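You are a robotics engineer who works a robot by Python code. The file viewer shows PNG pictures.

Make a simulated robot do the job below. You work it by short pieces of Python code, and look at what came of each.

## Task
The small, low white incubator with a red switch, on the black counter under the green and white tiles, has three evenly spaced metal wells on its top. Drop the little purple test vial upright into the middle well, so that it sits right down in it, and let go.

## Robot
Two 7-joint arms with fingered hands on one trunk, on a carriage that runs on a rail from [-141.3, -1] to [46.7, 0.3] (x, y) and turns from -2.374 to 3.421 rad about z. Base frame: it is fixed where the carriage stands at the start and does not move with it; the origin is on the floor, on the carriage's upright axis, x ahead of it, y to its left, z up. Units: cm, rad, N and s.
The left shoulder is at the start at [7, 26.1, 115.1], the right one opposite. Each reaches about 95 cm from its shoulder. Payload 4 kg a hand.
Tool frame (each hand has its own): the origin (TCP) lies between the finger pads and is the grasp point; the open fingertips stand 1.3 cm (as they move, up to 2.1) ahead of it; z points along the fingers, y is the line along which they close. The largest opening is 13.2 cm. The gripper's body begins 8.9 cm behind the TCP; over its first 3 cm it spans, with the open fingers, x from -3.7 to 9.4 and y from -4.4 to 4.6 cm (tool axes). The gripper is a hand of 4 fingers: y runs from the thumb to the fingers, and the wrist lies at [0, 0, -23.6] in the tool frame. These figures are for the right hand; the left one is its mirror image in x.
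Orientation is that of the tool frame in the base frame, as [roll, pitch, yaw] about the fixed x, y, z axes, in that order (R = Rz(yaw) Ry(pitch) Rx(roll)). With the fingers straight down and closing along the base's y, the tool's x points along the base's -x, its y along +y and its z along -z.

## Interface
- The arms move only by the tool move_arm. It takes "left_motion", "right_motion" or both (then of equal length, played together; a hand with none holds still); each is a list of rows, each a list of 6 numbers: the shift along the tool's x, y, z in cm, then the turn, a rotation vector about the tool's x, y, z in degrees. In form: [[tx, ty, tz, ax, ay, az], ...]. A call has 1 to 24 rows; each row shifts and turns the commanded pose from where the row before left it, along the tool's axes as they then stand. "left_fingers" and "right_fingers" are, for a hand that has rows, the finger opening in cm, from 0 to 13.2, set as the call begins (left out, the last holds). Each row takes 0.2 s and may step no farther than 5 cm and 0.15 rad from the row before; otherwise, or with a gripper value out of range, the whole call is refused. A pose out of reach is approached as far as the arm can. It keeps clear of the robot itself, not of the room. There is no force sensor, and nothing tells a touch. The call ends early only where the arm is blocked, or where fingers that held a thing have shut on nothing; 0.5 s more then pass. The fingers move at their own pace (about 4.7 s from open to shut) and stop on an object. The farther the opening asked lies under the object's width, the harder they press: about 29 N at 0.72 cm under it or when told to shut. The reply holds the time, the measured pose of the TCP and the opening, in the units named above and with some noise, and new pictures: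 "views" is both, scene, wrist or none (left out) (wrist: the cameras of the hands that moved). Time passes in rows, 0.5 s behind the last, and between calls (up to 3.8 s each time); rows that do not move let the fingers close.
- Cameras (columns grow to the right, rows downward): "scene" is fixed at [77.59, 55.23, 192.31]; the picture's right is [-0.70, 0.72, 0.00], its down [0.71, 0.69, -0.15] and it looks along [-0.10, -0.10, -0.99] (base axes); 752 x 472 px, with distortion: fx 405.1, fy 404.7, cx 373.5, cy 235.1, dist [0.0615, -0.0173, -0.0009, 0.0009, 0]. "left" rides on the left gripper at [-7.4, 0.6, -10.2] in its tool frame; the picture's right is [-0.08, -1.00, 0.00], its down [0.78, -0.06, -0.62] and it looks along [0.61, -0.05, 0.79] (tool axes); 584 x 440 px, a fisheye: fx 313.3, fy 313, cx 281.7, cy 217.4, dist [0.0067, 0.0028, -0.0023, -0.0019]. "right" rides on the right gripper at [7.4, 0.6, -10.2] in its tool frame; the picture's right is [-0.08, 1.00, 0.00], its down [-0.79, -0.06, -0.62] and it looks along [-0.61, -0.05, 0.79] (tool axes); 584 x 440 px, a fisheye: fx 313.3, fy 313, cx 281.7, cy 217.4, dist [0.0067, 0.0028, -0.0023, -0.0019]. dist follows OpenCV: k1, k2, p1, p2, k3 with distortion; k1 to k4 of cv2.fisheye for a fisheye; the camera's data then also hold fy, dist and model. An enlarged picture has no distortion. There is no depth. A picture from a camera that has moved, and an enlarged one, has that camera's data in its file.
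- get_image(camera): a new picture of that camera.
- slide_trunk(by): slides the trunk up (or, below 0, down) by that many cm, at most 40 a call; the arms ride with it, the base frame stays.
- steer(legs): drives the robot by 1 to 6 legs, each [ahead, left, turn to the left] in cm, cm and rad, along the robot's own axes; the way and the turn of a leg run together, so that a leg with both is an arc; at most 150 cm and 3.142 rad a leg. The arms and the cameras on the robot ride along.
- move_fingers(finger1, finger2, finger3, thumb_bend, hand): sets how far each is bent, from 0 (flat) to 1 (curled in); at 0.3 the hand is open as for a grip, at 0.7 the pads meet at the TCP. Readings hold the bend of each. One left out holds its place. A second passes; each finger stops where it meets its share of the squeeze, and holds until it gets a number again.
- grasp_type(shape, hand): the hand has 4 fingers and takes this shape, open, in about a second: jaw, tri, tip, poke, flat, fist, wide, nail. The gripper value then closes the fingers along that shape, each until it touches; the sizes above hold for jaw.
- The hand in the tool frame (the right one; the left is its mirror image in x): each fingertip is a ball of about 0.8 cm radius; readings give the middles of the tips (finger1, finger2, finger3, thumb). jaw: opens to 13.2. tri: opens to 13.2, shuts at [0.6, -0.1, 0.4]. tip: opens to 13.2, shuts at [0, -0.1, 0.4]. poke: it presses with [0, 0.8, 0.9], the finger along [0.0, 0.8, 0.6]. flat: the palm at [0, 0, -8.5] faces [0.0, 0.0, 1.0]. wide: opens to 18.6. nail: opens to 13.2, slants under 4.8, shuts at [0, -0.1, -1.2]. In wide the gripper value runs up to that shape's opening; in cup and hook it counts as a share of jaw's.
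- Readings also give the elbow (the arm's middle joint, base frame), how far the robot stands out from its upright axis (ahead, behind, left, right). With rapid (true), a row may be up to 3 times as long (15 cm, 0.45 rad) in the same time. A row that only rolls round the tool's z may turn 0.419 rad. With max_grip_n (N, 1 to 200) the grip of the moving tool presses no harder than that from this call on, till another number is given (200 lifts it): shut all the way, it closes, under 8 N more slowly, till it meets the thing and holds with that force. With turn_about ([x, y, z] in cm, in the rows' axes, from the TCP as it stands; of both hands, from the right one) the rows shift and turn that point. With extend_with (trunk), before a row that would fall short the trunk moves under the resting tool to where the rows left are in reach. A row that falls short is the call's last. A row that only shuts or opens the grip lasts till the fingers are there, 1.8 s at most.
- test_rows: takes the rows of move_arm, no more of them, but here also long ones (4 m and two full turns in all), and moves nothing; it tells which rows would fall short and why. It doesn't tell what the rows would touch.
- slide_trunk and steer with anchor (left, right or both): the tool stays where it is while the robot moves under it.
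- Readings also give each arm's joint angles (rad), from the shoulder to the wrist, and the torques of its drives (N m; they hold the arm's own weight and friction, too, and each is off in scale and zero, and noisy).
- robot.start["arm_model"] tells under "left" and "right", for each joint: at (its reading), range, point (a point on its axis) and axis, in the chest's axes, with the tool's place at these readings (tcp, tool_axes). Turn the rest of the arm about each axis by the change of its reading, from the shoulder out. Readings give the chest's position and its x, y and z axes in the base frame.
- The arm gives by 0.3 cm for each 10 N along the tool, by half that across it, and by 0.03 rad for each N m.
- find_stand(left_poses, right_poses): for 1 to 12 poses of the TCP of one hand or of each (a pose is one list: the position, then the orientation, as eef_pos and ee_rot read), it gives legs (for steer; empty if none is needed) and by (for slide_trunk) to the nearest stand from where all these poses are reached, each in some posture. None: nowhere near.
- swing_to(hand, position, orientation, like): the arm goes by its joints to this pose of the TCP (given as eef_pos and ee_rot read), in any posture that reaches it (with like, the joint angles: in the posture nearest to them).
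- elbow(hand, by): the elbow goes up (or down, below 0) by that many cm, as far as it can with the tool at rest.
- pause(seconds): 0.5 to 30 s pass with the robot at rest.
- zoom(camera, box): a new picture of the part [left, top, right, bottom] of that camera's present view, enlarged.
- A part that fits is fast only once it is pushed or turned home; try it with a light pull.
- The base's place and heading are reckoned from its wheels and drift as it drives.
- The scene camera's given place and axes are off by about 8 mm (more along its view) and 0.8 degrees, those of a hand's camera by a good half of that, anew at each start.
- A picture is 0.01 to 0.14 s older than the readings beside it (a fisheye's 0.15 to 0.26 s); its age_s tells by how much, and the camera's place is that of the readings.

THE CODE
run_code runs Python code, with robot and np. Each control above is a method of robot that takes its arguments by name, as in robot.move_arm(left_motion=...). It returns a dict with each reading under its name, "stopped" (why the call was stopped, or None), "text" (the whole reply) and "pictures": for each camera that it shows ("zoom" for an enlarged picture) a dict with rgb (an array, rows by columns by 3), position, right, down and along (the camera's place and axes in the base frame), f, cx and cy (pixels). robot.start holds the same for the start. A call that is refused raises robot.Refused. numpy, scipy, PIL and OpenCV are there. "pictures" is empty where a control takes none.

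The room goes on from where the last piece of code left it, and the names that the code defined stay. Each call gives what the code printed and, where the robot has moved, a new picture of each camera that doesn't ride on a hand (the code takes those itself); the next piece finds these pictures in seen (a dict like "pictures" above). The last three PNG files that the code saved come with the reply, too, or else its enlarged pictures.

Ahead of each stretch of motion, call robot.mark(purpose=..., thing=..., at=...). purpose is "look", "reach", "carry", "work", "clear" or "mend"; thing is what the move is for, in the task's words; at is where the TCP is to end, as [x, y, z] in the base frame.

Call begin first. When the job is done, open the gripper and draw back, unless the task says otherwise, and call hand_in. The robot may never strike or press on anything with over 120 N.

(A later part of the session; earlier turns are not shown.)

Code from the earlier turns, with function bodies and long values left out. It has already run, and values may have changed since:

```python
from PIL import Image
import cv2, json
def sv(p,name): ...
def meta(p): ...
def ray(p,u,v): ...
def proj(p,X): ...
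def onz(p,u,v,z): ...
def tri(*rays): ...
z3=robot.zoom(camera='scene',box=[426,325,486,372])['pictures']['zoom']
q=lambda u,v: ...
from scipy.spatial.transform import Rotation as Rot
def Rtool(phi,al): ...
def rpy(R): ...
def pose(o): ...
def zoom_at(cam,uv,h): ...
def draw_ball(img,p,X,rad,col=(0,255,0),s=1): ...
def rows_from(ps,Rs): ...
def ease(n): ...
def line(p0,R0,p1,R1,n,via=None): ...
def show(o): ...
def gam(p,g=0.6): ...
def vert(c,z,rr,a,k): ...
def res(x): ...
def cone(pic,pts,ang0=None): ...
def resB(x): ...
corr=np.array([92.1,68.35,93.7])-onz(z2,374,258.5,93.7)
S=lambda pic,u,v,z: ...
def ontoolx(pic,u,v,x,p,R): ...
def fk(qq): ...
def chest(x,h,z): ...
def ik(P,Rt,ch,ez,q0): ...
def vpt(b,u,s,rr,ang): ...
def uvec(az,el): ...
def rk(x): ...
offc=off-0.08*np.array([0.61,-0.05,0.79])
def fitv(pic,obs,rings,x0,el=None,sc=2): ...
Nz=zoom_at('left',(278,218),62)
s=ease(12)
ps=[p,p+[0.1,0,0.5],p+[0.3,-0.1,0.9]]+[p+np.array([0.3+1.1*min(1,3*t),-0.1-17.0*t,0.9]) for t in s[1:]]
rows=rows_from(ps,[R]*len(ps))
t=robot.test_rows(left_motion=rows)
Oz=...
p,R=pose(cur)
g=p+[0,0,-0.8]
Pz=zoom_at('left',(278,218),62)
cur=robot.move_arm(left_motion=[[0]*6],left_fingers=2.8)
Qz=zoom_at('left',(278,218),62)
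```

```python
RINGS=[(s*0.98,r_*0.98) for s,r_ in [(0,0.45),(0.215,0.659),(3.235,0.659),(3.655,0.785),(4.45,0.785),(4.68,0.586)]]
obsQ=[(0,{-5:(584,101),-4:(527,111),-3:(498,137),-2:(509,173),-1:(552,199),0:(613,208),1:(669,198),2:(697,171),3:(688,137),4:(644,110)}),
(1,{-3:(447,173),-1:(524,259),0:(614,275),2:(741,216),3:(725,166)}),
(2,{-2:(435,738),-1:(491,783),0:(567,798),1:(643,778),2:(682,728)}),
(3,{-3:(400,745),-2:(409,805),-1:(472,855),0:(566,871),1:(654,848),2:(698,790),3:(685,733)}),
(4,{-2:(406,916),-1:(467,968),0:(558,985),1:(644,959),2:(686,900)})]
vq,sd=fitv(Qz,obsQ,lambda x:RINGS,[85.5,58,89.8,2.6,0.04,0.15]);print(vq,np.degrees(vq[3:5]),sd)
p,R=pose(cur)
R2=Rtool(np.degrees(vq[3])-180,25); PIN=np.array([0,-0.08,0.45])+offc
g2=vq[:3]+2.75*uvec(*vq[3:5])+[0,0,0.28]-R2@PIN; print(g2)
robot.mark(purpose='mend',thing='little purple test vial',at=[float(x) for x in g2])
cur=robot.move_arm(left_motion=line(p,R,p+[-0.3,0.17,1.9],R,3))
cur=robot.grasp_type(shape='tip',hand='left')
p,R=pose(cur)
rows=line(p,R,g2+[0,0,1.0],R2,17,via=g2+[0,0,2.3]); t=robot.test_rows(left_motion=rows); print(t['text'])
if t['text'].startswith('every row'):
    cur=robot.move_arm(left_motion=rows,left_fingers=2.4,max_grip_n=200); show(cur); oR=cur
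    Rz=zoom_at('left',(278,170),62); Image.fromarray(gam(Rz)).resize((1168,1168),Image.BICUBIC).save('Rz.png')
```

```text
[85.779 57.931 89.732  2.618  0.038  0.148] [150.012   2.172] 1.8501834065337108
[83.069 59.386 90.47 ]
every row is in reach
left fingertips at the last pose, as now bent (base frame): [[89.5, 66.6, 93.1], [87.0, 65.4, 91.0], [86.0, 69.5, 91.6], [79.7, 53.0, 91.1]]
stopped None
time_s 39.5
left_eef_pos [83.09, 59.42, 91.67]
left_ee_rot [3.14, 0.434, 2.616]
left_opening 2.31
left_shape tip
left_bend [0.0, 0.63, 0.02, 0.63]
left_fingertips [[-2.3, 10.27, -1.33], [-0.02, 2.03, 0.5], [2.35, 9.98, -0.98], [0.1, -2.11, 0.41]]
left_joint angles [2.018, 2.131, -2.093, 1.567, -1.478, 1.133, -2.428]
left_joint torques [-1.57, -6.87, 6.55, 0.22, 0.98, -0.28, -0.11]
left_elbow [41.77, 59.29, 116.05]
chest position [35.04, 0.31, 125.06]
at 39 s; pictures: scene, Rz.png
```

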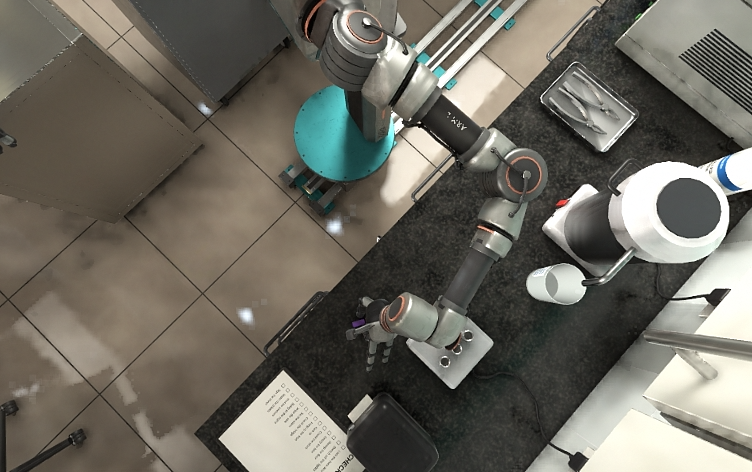

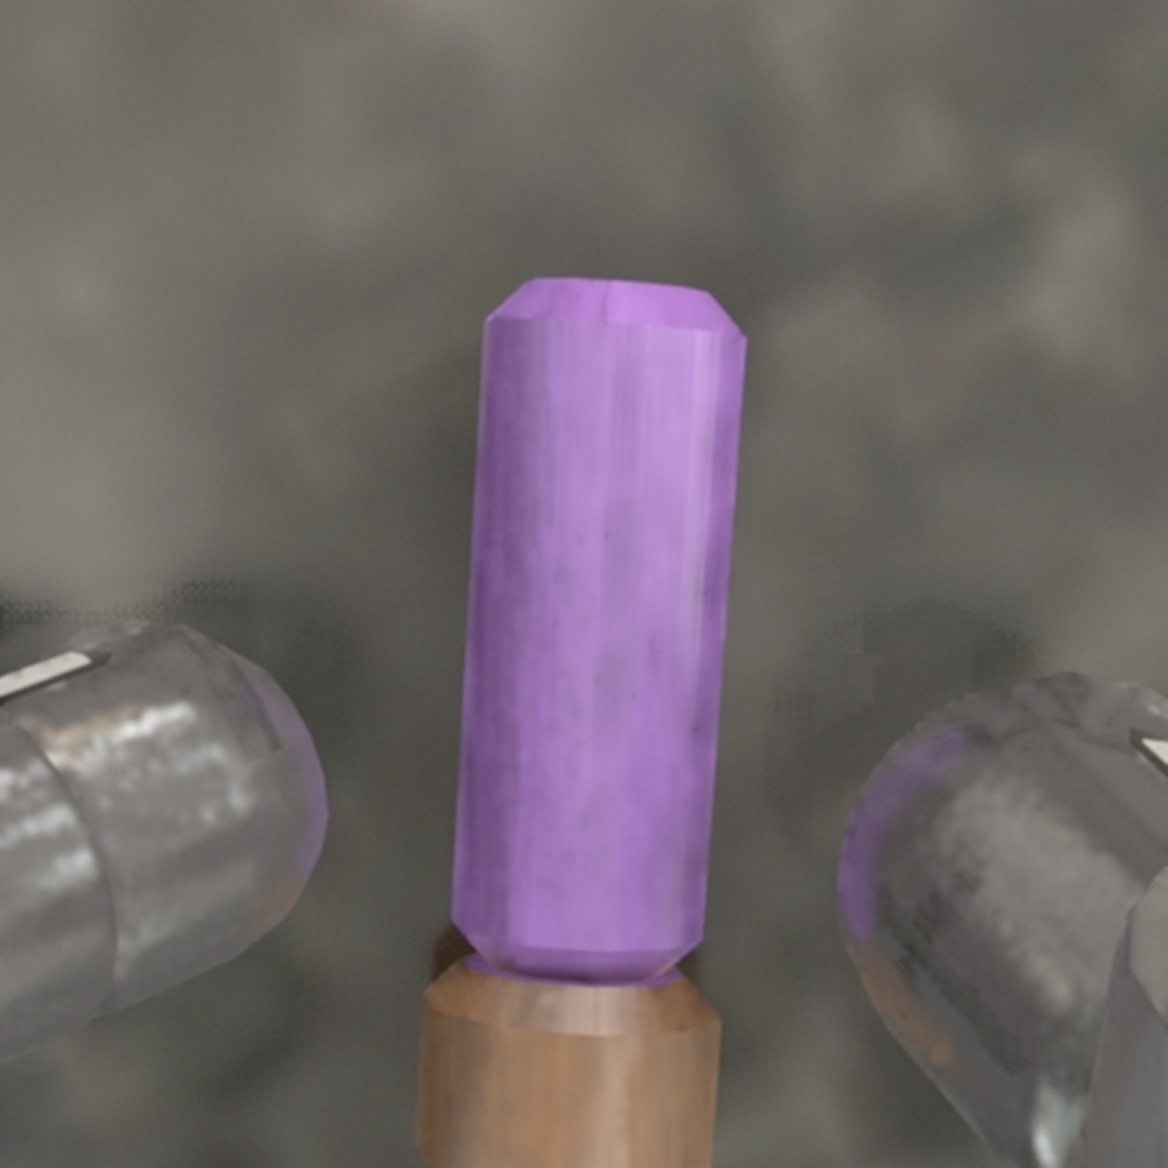

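```python
obsR=[(0,{-3:(532,279),2:(711,291)}),(1,{-3:(485,320),2:(747,337)}),(2,{-3:(451,915),2:(704,934)}),(3,{-3:(423,992),2:(722,1016)})]
vr,sd=fitv(Rz,obsR,lambda x:RINGS,vq,el=0.038);print(vr,np.degrees(vr[3]),sd)
p,R=pose(cur)
g2=vr[:3]+2.75*uvec(vr[3],0.038)+[0,0,0.12]-R@PIN; print(g2,g2-p)
if np.linalg.norm((g2-p)[:2])<0.6 and -1.8<(g2-p)[2]<-0.6:
    robot.mark(purpose='mend',thing='little purple test vial',at=[float(x) for x in g2])
    cur=robot.move_arm(left_motion=line(p,R,g2,R,4)); show(cur); oS=cur
    Sz=zoom_at('left',(278,180),66); Image.fromarray(gam(Sz)).resize((1168,1168),Image.BICUBIC).save('Sz.png')
```

```text
[85.68  57.954 89.698  2.617 -0.061  0.224] 149.96245450300967 0.7794461899718623
[82.972 59.411 90.276] [-0.118 -0.009 -1.394]
stopped None
time_s 40.5
left_eef_pos [83.06, 59.25, 90.56]
left_ee_rot [-3.14, 0.44, 2.617]
left_opening 2.35
left_shape tip
left_bend [0.0, 0.63, 0.02, 0.63]
left_fingertips [[-2.3, 10.27, -1.33], [-0.02, 2.03, 0.5], [2.35, 9.98, -0.98], [0.05, -2.06, 0.33]]
left_joint angles [2.053, 2.142, -2.135, 1.553, -1.487, 1.121, -2.442]
left_joint torques [-4.06, -6.14, 4.2, -0.1, 0.17, 0.16, -0.16]
left_elbow [41.55, 59.42, 115.37]
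chest position [34.98, 0.11, 125.06]
at 40 s; pictures: scene, Sz.png
```

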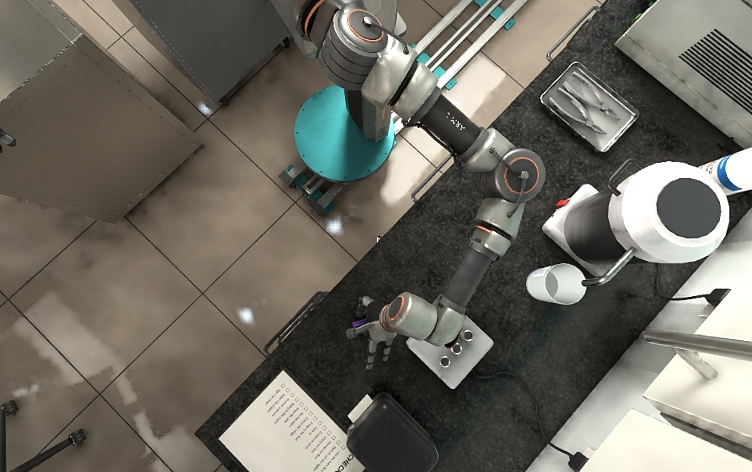

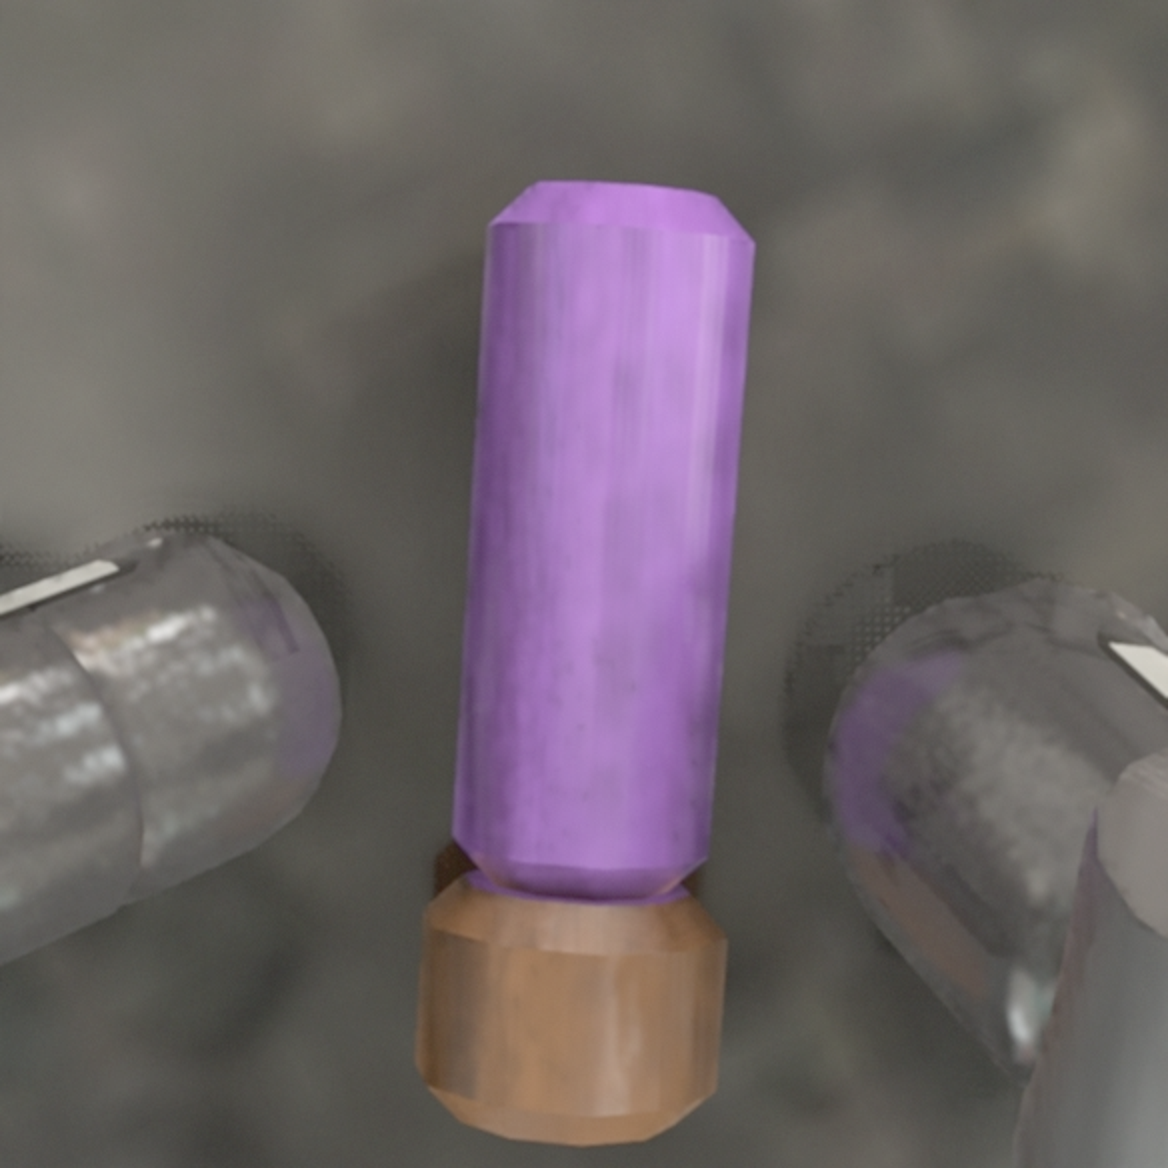

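```python
p,R=pose(cur)
obsS=[(0,{-3:(537,182),2:(718,197)}),(1,{-3:(490,224),2:(756,242)}),(2,{-3:(453,835),2:(709,855)}),(3,{-3:(424,909),2:(728,934)})]
vs,sd=fitv(Sz,obsS,lambda x:RINGS,vr,el=0.038);print(vs,sd,'pinch-axis',p+R@PIN-(vs[:3]+2.75*uvec(vs[3],0.038)))
up=R.T@np.array([0,0,1.])
robot.mark(purpose='mend',thing='little purple test vial',at=[float(x) for x in p])
cur=robot.move_arm(left_motion=[[float(x) for x in 0.1*up]+[0,0,0]]+[[0]*6]*4,left_fingers=0,max_grip_n=4); show(cur)
Tz=zoom_at('left',(278,180),66)
if 0.6<cur['left_opening']<1.25:
    p,R=pose(cur)
    robot.mark(purpose='carry',thing='little purple test vial',at=[float(x) for x in p+[0,0,1.6]])
    cur=robot.move_arm(left_motion=line(p,R,p+[0,0,1.8],R,4)); show(cur); oU=cur
Uz=zoom_at('left',(278,180),66)
Image.fromarray(np.hstack([gam(Tz),gam(Uz)])).save('TU.png');Image.fromarray(gam(Uz)).resize((1168,1168),Image.BICUBIC).save('Uz.png')
```

```text
[85.604 57.801 89.834  2.616  1.007  0.213] 1.448732628720227 pinch-axis [ 0.164 -0.014  0.269]
stopped None
time_s 42.7
left_eef_pos [83.08, 59.2, 90.66]
left_ee_rot [-3.141, 0.44, 2.618]
left_opening 0.61
left_shape tip
left_bend [0.17, 0.69, 0.16, 0.67]
left_fingertips [[-2.33, 8.78, -0.13], [0.07, 0.98, 0.64], [2.32, 8.99, -0.25], [0.01, -1.49, 0.42]]
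left_joint angles [2.051, 2.142, -2.131, 1.555, -1.485, 1.122, -2.442]
left_joint torques [-4.47, -6.46, 4.98, -0.95, -0.23, -0.34, -0.16]
left_elbow [41.55, 59.42, 115.37]
chest position [34.99, 0.11, 125.04]
stopped None
time_s 43.8
left_eef_pos [82.92, 59.38, 92.02]
left_ee_rot [3.139, 0.438, 2.616]
left_opening 0.47
left_shape tip
left_bend [0.15, 0.69, 0.15, 0.68]
left_fingertips [[-2.33, 8.93, -0.3], [0.07, 0.98, 0.64], [2.34, 8.97, -0.28], [0.01, -1.49, 0.42]]
left_joint angles [2.021, 2.14, -2.079, 1.574, -1.485, 1.148, -2.424]
left_joint torques [-2.52, -7.51, 6.39, 0.19, 1.02, -0.27, -0.12]
left_elbow [41.4, 59.48, 116.18]
chest position [34.97, 0.26, 125.11]
at 44 s; pictures: scene, TU.png, Uz.png
```

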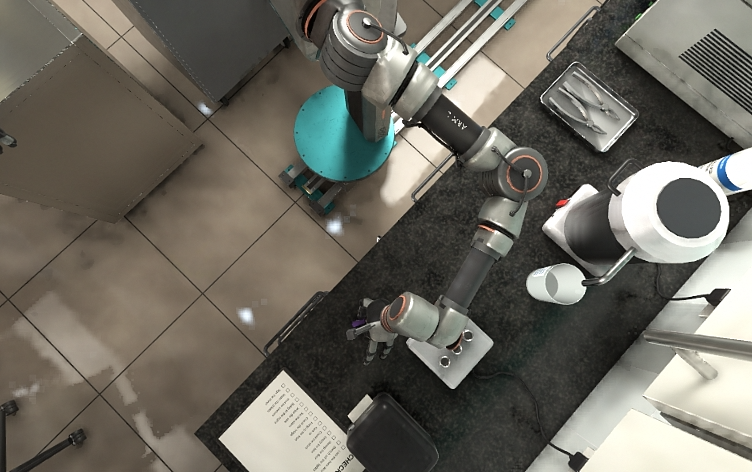

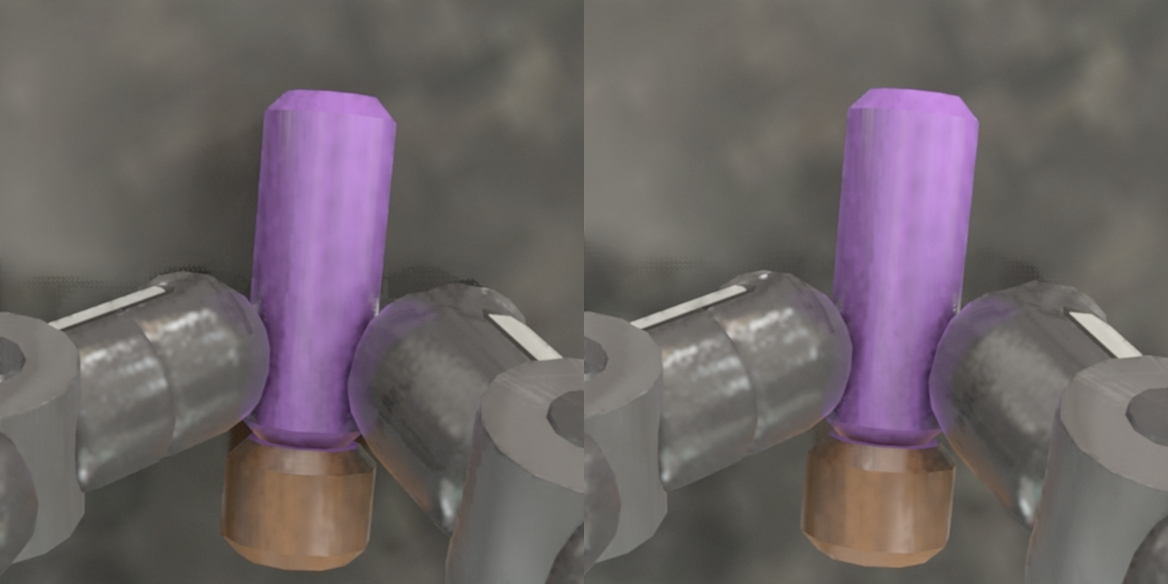

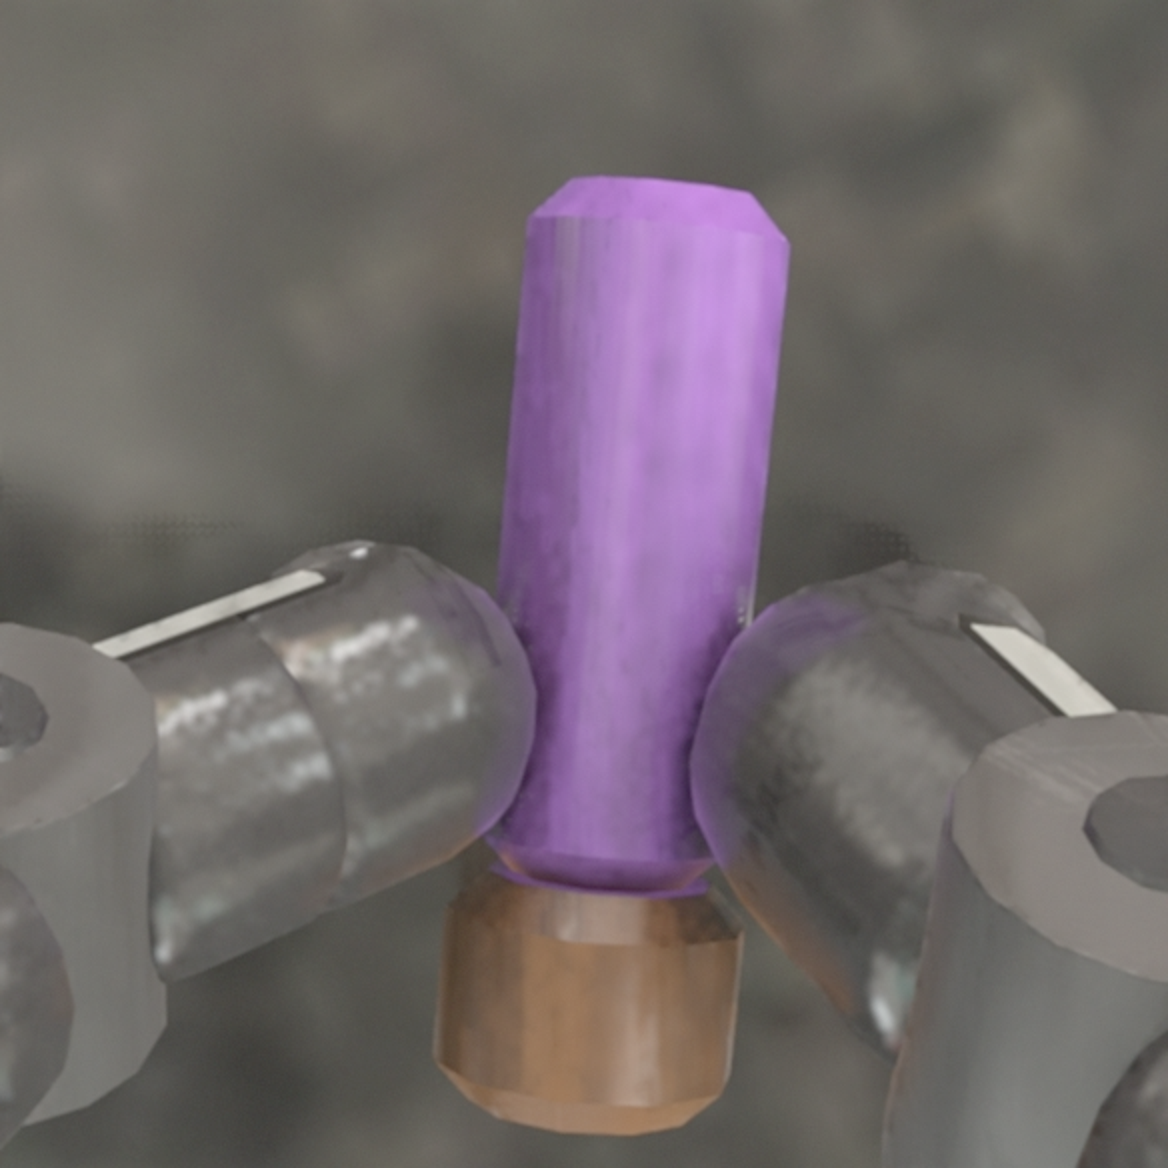

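```python
obsU=[(0,{-3:(573,178),2:(752,194)}),(1,{-3:(528,216),2:(790,242)}),(3,{-3:(446,905),2:(745,934)}),(4,{-3:(434,1058),2:(728,1085)})]
vu,sd=fitv(Uz,obsU,lambda x:RINGS,vs+np.array([0,0,1.4,0,0,0]),el=0.045);print(vu,sd)
p,R=pose(cur); uT=R.T@uvec(vu[3],0.045); bT=R.T@(vu[:3]-p); print('axis in tool',uT,'foot',bT,'at pinch',bT+2.6*uT-PIN)
def Rins(phi,uT):
    R_=Rtool(phi,-63); v=R_@uT; ax=np.cross(v,[0,0,1]); return Rot.from_rotvec(ax/np.linalg.norm(ax)*np.arcsin(np.linalg.norm(ax))).as_matrix()@R_
Wc=np.array([72.15,78.5,97.0])
for phi in(-55,-65,-72,-80):
    Ri=Rins(phi,uT); tg=Wc+[0,-0.3,2.0]-Ri@bT
    rows=line(p,R,tg,Ri,18,via=[78,62,104]); print(phi,tg,np.round(rpy(Ri),3),np.max(np.linalg.norm(np.array(rows)[:,3:],axis=1)),robot.test_rows(left_motion=rows)['text'])
    for ez in(116,122,128):
        qq,e,el=ik(tg-[0,0,3.5],Ri,chest(35,-0.249,125.1),ez,np.array([1.9,1.9,-2,1.6,-2.5,1.8,-2.6]));print('    ',qq.round(2),round(e,2),el.round())
```

```text
[ 85.521  57.705  91.279   2.593 138.849   0.238] 2.383947945132185
axis in tool [ 0.885  0.024 -0.464] foot [-2.484 -0.149  1.981] at pinch [-0.035 -0.181  0.316]
-55 [ 72.556  77.75  102.123] [ 3.09  -1.087  2.227] 7.054383506772743 every row is in reach
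left fingertips at the last pose, as now bent (base frame): [[80.7, 81.7, 100.4], [73.2, 78.7, 101.9], [79.5, 83.5, 104.5], [71.2, 77.1, 101.9]]
     [ 2.15  1.84 -2.25  1.51 -2.67  2.01 -2.7 ] 0.0 [ 52.  60. 119.]
     [ 1.89  1.78 -2.1   1.49 -2.54  1.95 -2.62] 0.0 [ 53.  61. 122.]
     [ 0.7   1.72 -1.18  1.44 -2.26  1.78 -2.45] 0.0 [ 57.  60. 128.]
-65 [ 72.472  77.687 102.123] [ 3.09  -1.087  2.053] 7.24984348657894 every row is in reach
left fingertips at the last pose, as now bent (base frame): [[81.2, 80.2, 100.4], [73.2, 78.5, 101.8], [80.3, 82.2, 104.5], [71.0, 77.3, 101.9]]
     [ 2.21  1.99 -2.2   1.69 -2.86  1.97 -2.89] 0.0 [ 48.  60. 116.]
     [ 1.8   1.86 -2.01  1.65 -2.62  1.88 -2.69] 0.0 [ 50.  61. 122.]
     [ 1.02  1.79 -1.47  1.61 -2.39  1.74 -2.5 ] 0.0 [ 53.  61. 128.]
-72 [ 72.407  77.651 102.123] [ 3.09  -1.087  1.931] 7.422797726742418 every row is in reach
left fingertips at the last pose, as now bent (base frame): [[81.4, 79.1, 100.4], [73.3, 78.4, 101.8], [80.7, 81.1, 104.5], [70.9, 77.5, 101.9]]
     [ 2.11  2.03 -2.13  1.78 -2.86  1.89 -2.92] 0.0 [ 46.  60. 116.]
     [ 1.76  1.92 -1.97  1.74 -2.67  1.81 -2.74] 0.0 [ 48.  61. 122.]
     [ 1.15  1.85 -1.58  1.71 -2.48  1.69 -2.55] 0.0 [ 51.  61. 128.]
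-80 [ 72.328  77.621 102.123] [ 3.09  -1.087  1.791] 7.653834833436731 every row is in reach
left fingertips at the last pose, as now bent (base frame): [[81.4, 77.8, 100.4], [73.3, 78.3, 101.9], [81.1, 79.9, 104.5], [70.9, 77.7, 101.9]]
     [ 1.99  2.08 -2.05  1.87 -2.86  1.77 -2.96] 0.0 [ 43.  60. 117.]
     [ 1.73  2.   -1.94  1.84 -2.73  1.72 -2.8 ] 0.0 [ 45.  61. 122.]
     [ 1.24  1.92 -1.66  1.81 -2.57  1.62 -2.61] 0.0 [ 48.  61. 128.]
at 44 s; pictures: scene
```

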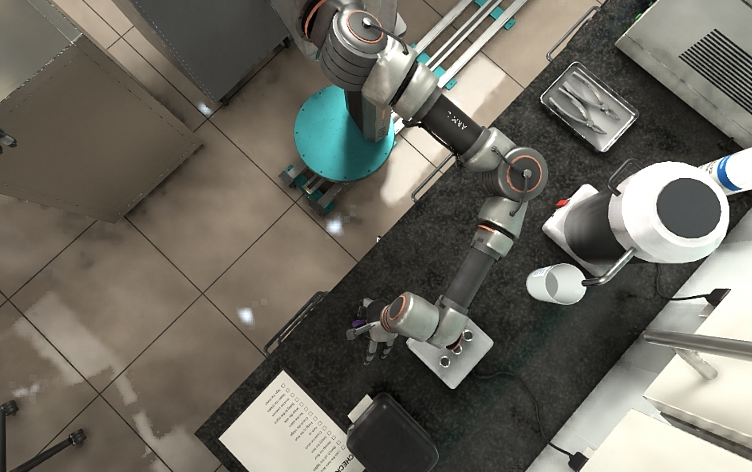

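```python
Ri=Rins(-67,uT); tg=Wc+[0,-0.1,1.6]-Ri@bT
rows=line(p,R,tg,Ri,17,via=[78,62,104]); t=robot.test_rows(left_motion=rows); print(t['text'])
if t['text'].startswith('every row'):
    robot.mark(purpose='carry',thing='little purple test vial',at=[float(x) for x in tg])
    cur=robot.move_arm(left_motion=rows); show(cur); oV=cur
    V=robot.get_image(camera='left')['pictures']['left']; Image.fromarray(V['rgb']).resize((1168,880),Image.LANCZOS).save('V.png')
    Vz=zoom_at('left',(283,150),105); Image.fromarray(Vz['rgb']).resize((1168,1168),Image.BICUBIC).save('Vz.png')
    sV=robot.zoom(camera='scene',box=[426,325,494,380])['pictures']['zoom']; Image.fromarray(sV['rgb']).resize((1504,944),Image.BICUBIC).save('sV.png')
```

```text
every row is in reach
left fingertips at the last pose, as now bent (base frame): [[81.3, 80.1, 100.0], [73.3, 78.7, 101.4], [80.5, 82.1, 104.1], [71.0, 77.6, 101.5]]
stopped None
time_s 47.7
left_eef_pos [72.57, 77.87, 101.51]
left_ee_rot [3.092, -1.084, 2.021]
left_opening 0.41
left_shape tip
left_bend [0.15, 0.69, 0.14, 0.68]
left_fingertips [[-2.34, 8.93, -0.2], [0.07, 0.98, 0.64], [2.34, 8.97, -0.28], [0.01, -1.49, 0.42]]
left_joint angles [1.035, 1.847, -1.412, 1.663, -2.402, 1.761, -2.573]
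left_joint torques [4.39, 11.77, 5.5, -2.18, -0.24, 0.32, -0.11]
left_elbow [51.74, 60.78, 129.03]
chest position [35.03, 0.27, 125.04]
at 48 s; pictures: scene, V.png, Vz.png, sV.png
```

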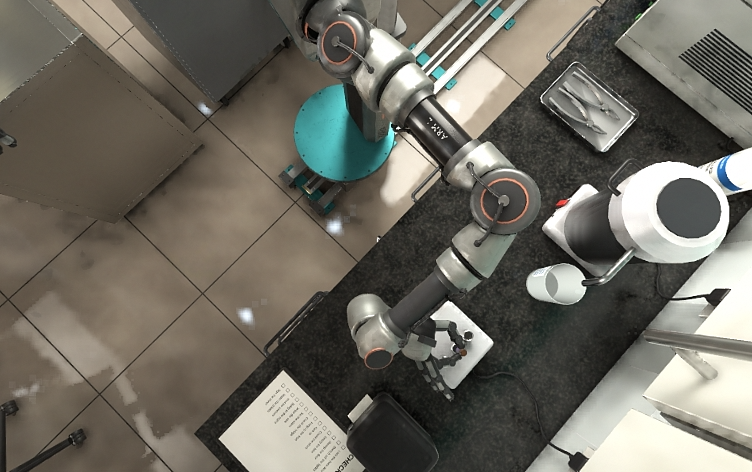

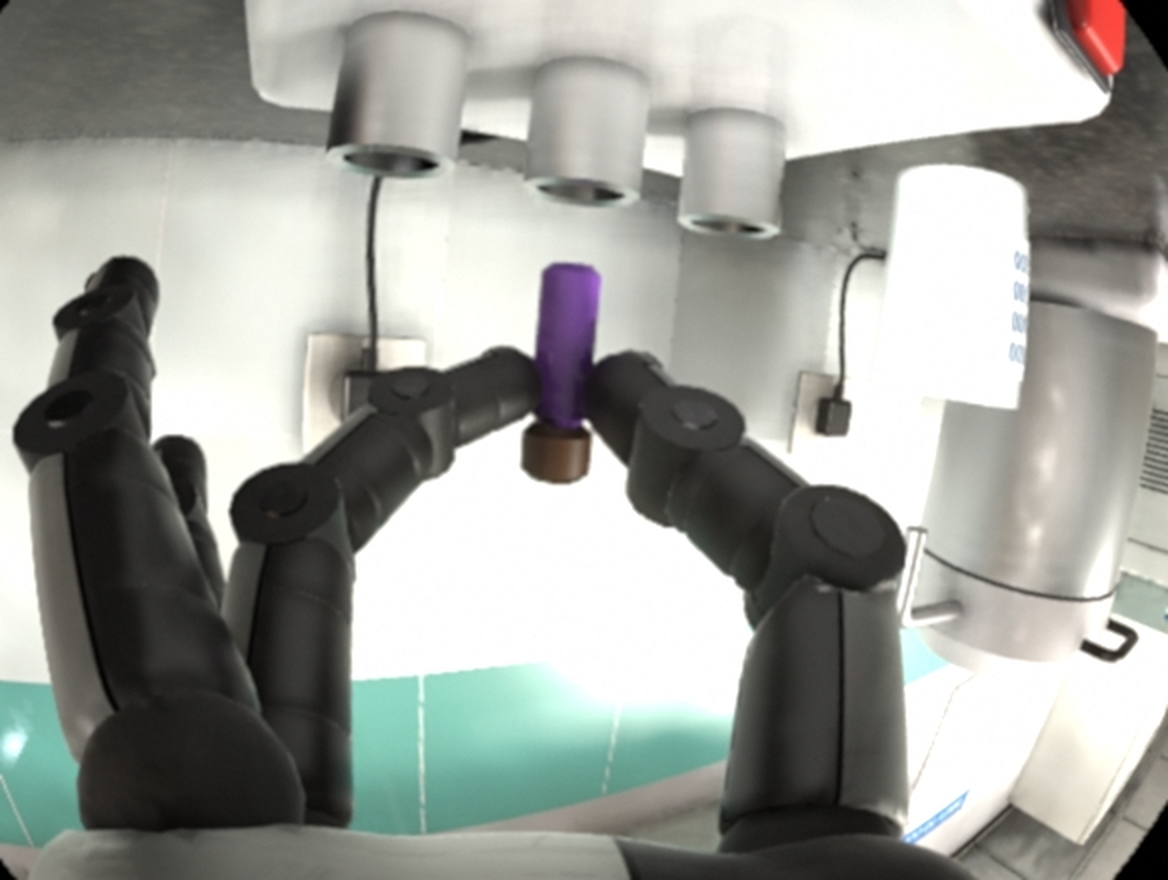

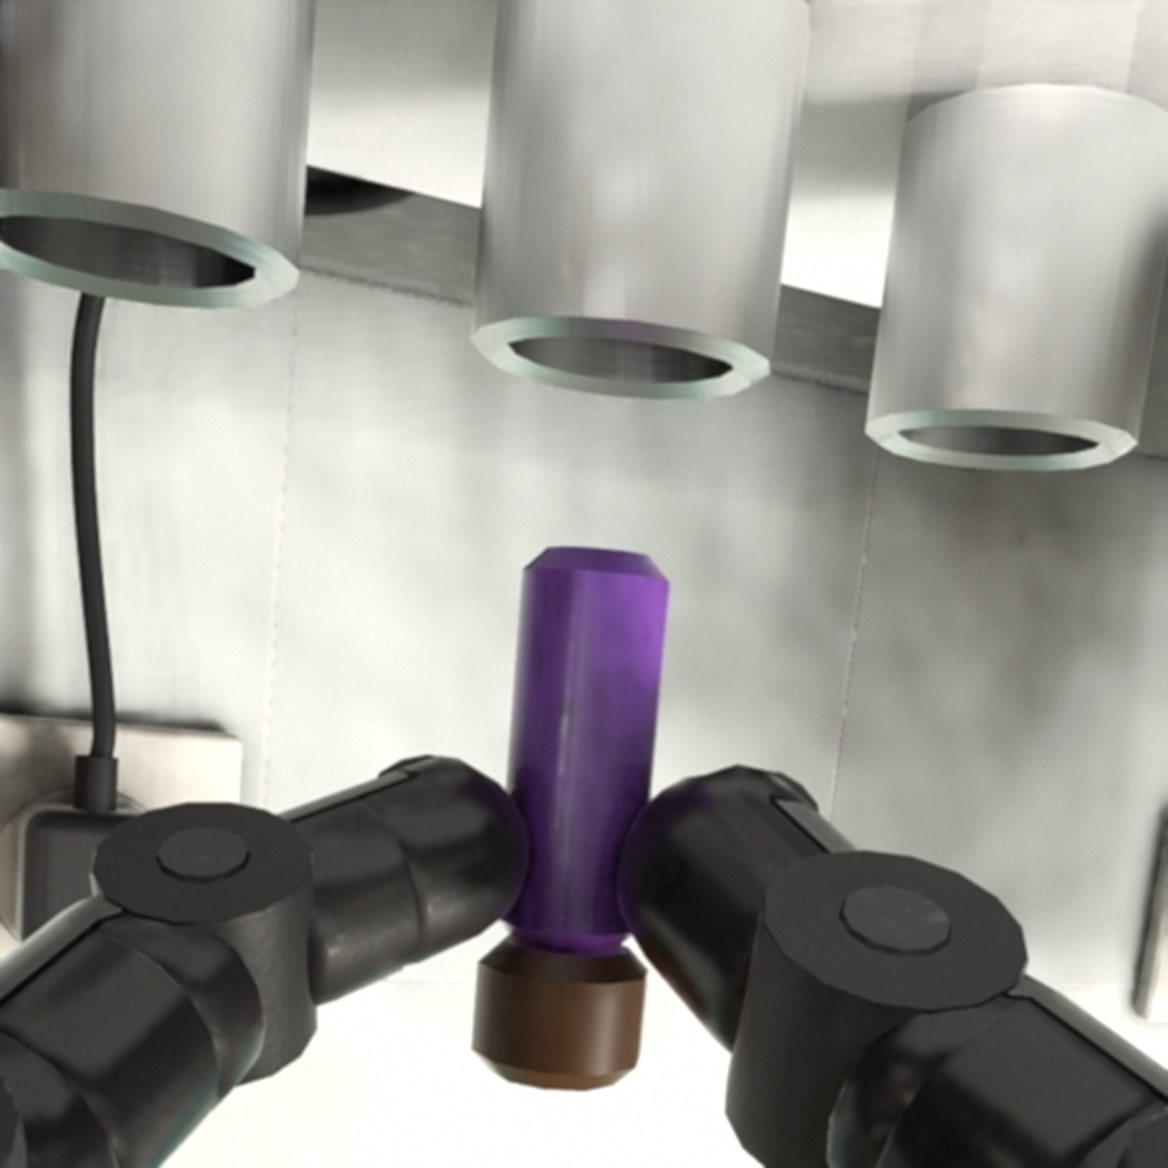

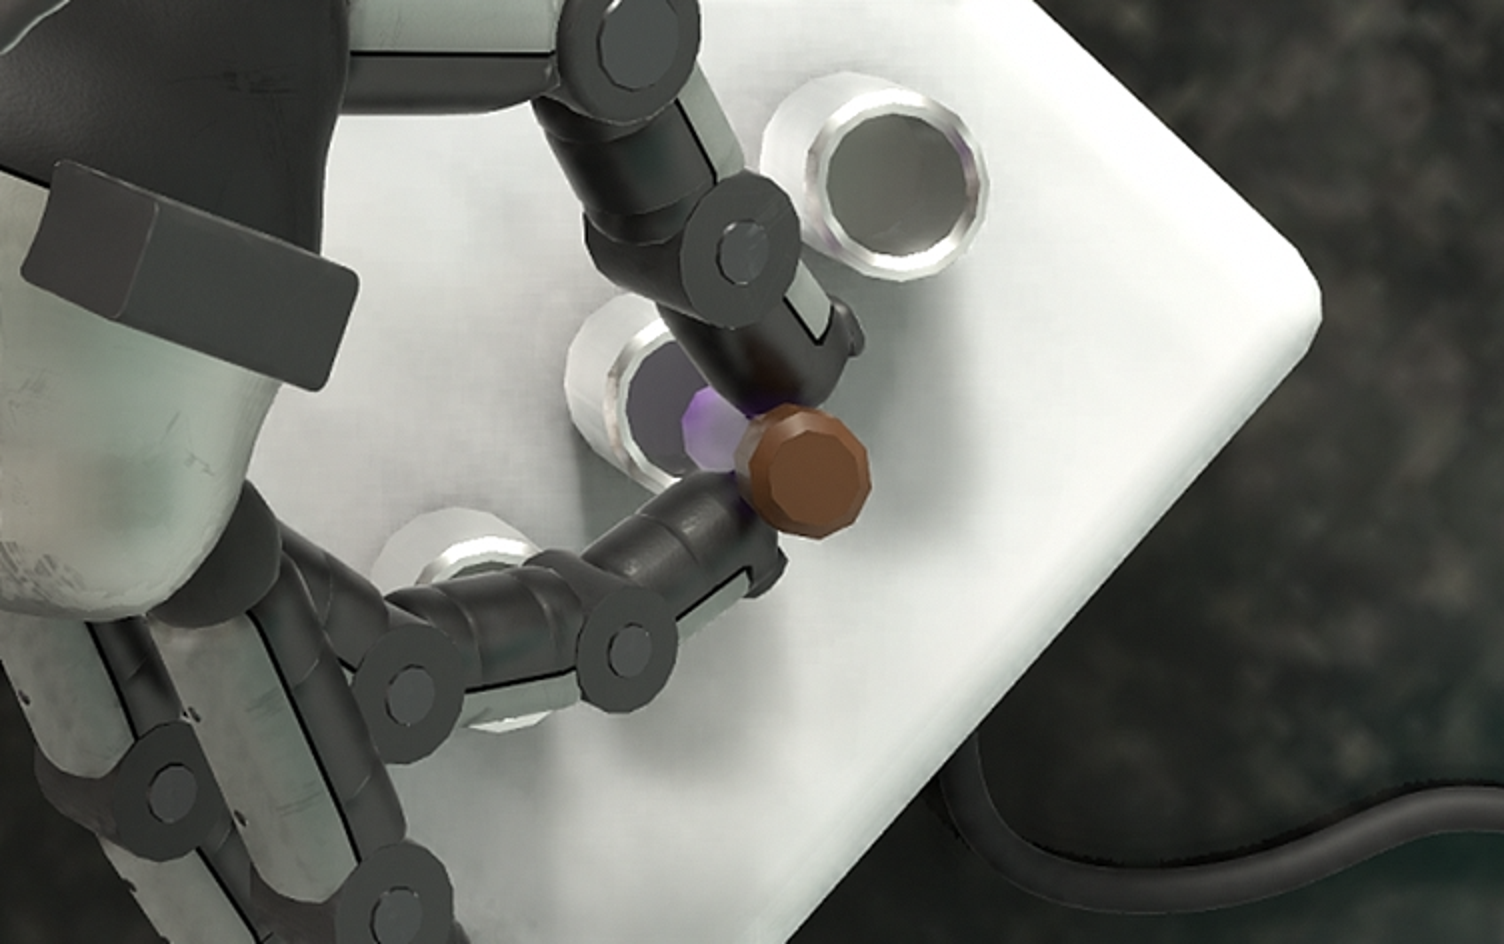

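```python
def r2(pic,u,v,sc=2): return ray(pic,(u+.5)/sc-.5,(v+.5)/sc-.5)
def sray(rr): return (rr[0]+corr,rr[1])
w,e=tri(r2(Vz,620.5,356),sray(ray(z3,383,238.5)));print('well',w,e)
ft,e=tri(r2(Vz,597,576),sray(r2(sV,732,433)));print('foot ring',ft,e,ft-w)
ct,e=tri(r2(Vz,553,1081),sray(r2(sV,818,479)));print('cap top',ct,e,ct-w)
print('well dia',299/2/Vz['f']*np.dot(w-Vz['position'],Vz['along']),'length',np.linalg.norm(ct-ft))
print('third well then/now',onz(z3,500,108,97),onz(sV,897/2,183/2,97))
sV2=robot.zoom(camera='scene',box=[446,338,474,360])['pictures']['zoom']
im=cv2.resize(sV2['rgb'],None,fx=2,fy=2,interpolation=cv2.INTER_CUBIC)
def circ(im,pic,c,rr,col,s=2):
    pts=np.array([(proj(pic,c+rr*np.array([np.cos(t),np.sin(t),0]))+.5)*s-.5 for t in np.linspace(0,6.283,50)]);cv2.polylines(im,[pts.round().astype(np.int32)],True,col,1,cv2.LINE_AA)
ws=onz(z3,383,238.5,w[2]); circ(im,sV2,ws,0.94,(0,255,0)); circ(im,sV2,ws+[0,0,(ft-w)[2]],0.646,(255,255,0)); circ(im,sV2,ws+[0,0,(ct-w)[2]],0.575,(0,255,255))
Image.fromarray(im).save('sV2.png')
```

```text
well [72.163 78.462 96.766] [np.float64(0.08043800073846216), np.float64(0.08043800073846488)]
foot ring [72.145 78.578 98.55 ] [np.float64(0.07245196248542844), np.float64(0.0724519624853987)] [-0.017  0.116  1.783]
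cap top [ 72.054  78.656 103.076] [np.float64(0.09743278059553903), np.float64(0.0974327805955423)] [-0.109  0.195  6.31 ]
well dia 2.495063198326341 length 4.5284419619976175
third well then/now [69.123 77.11  97.   ] [69.102 77.093 97.   ]
at 48 s; pictures: sV2.png
```

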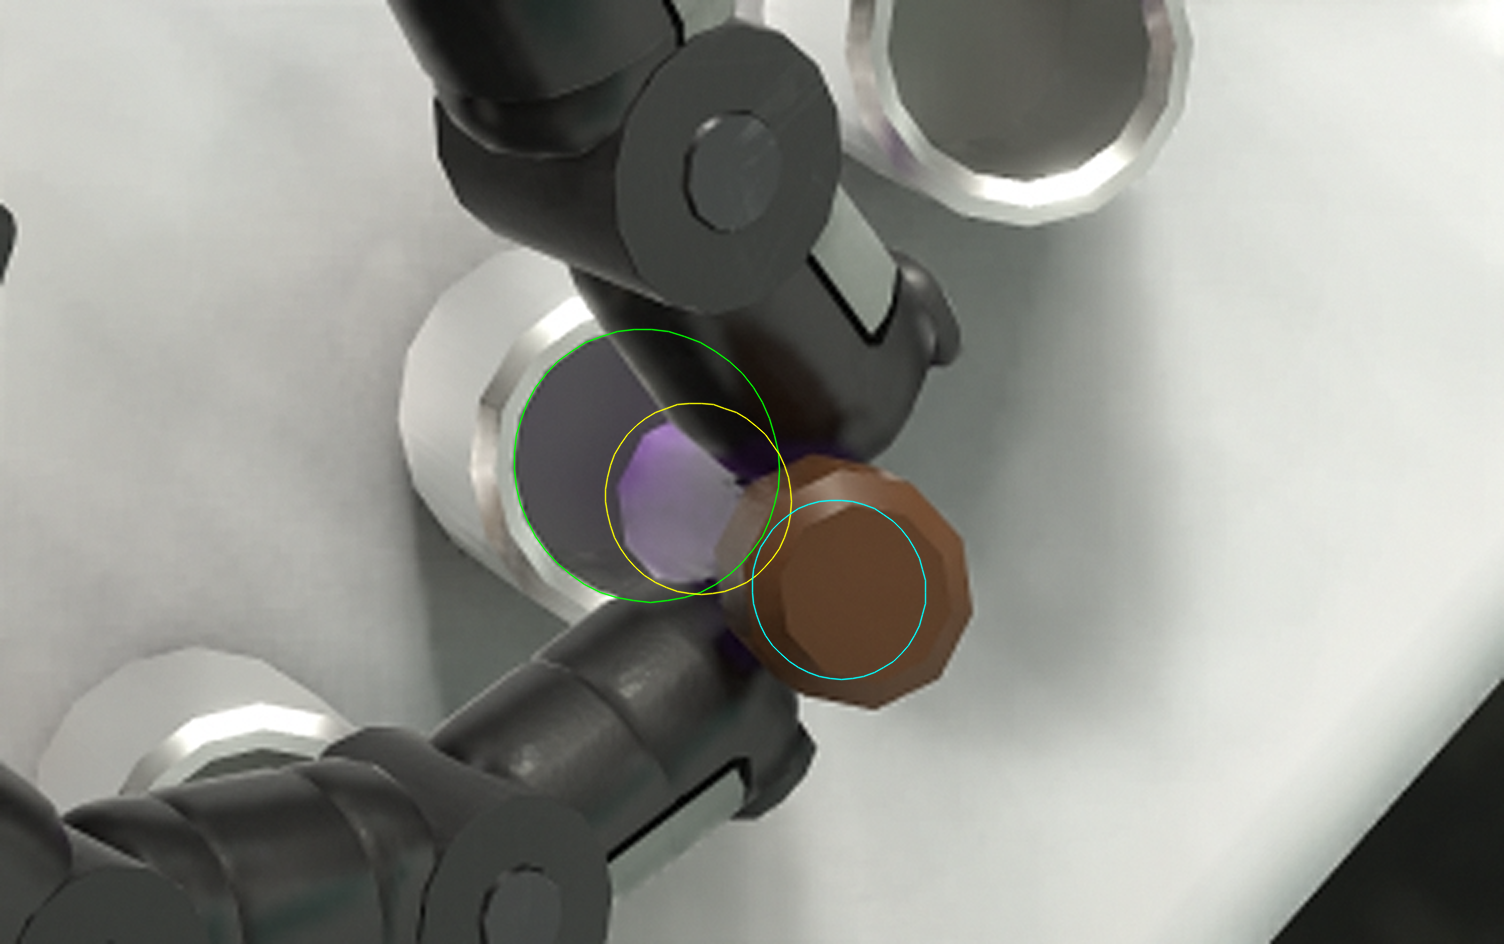

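```python
p,R=pose(cur); g=p+[0.04,-0.12,-1.3]
robot.mark(purpose='carry',thing='little purple test vial',at=[float(g[0]),float(g[1]),98.4])
cur=robot.move_arm(left_motion=line(p,R,g,R,3)); show(cur); oW=cur
Wz=zoom_at('left',(283,165),90); Image.fromarray(Wz['rgb']).resize((1168,1168),Image.BICUBIC).save('Wz.png')
sW=robot.zoom(camera='scene',box=[446,338,474,360])['pictures']['zoom']
im=cv2.resize(sW['rgb'],None,fx=2,fy=2,interpolation=cv2.INTER_CUBIC); dz=cur['left_eef_pos'][2]-p[2]
circ(im,sW,ws,0.94,(0,255,0)); circ(im,sW,ws+[0,0,(ft-w)[2]+dz],0.646,(255,255,0)); circ(im,sW,ws+[0,0,(ct-w)[2]+dz],0.575,(0,255,255))
Image.fromarray(im).save('sW.png')
```

```text
stopped None
time_s 48.5
left_eef_pos [72.61, 77.85, 100.4]
left_ee_rot [3.091, -1.084, 2.023]
left_opening 0.41
left_shape tip
left_bend [0.15, 0.69, 0.14, 0.68]
left_fingertips [[-2.34, 8.93, -0.2], [0.07, 0.98, 0.64], [2.34, 8.97, -0.28], [0.01, -1.49, 0.42]]
left_joint angles [1.025, 1.831, -1.429, 1.651, -2.4, 1.745, -2.546]
left_joint torques [3.28, 11.22, 5.51, -2.14, -0.23, 0.37, -0.06]
left_elbow [51.92, 60.9, 128.55]
chest position [35.04, 0.3, 125.04]
at 49 s; pictures: scene, Wz.png, sW.png
```

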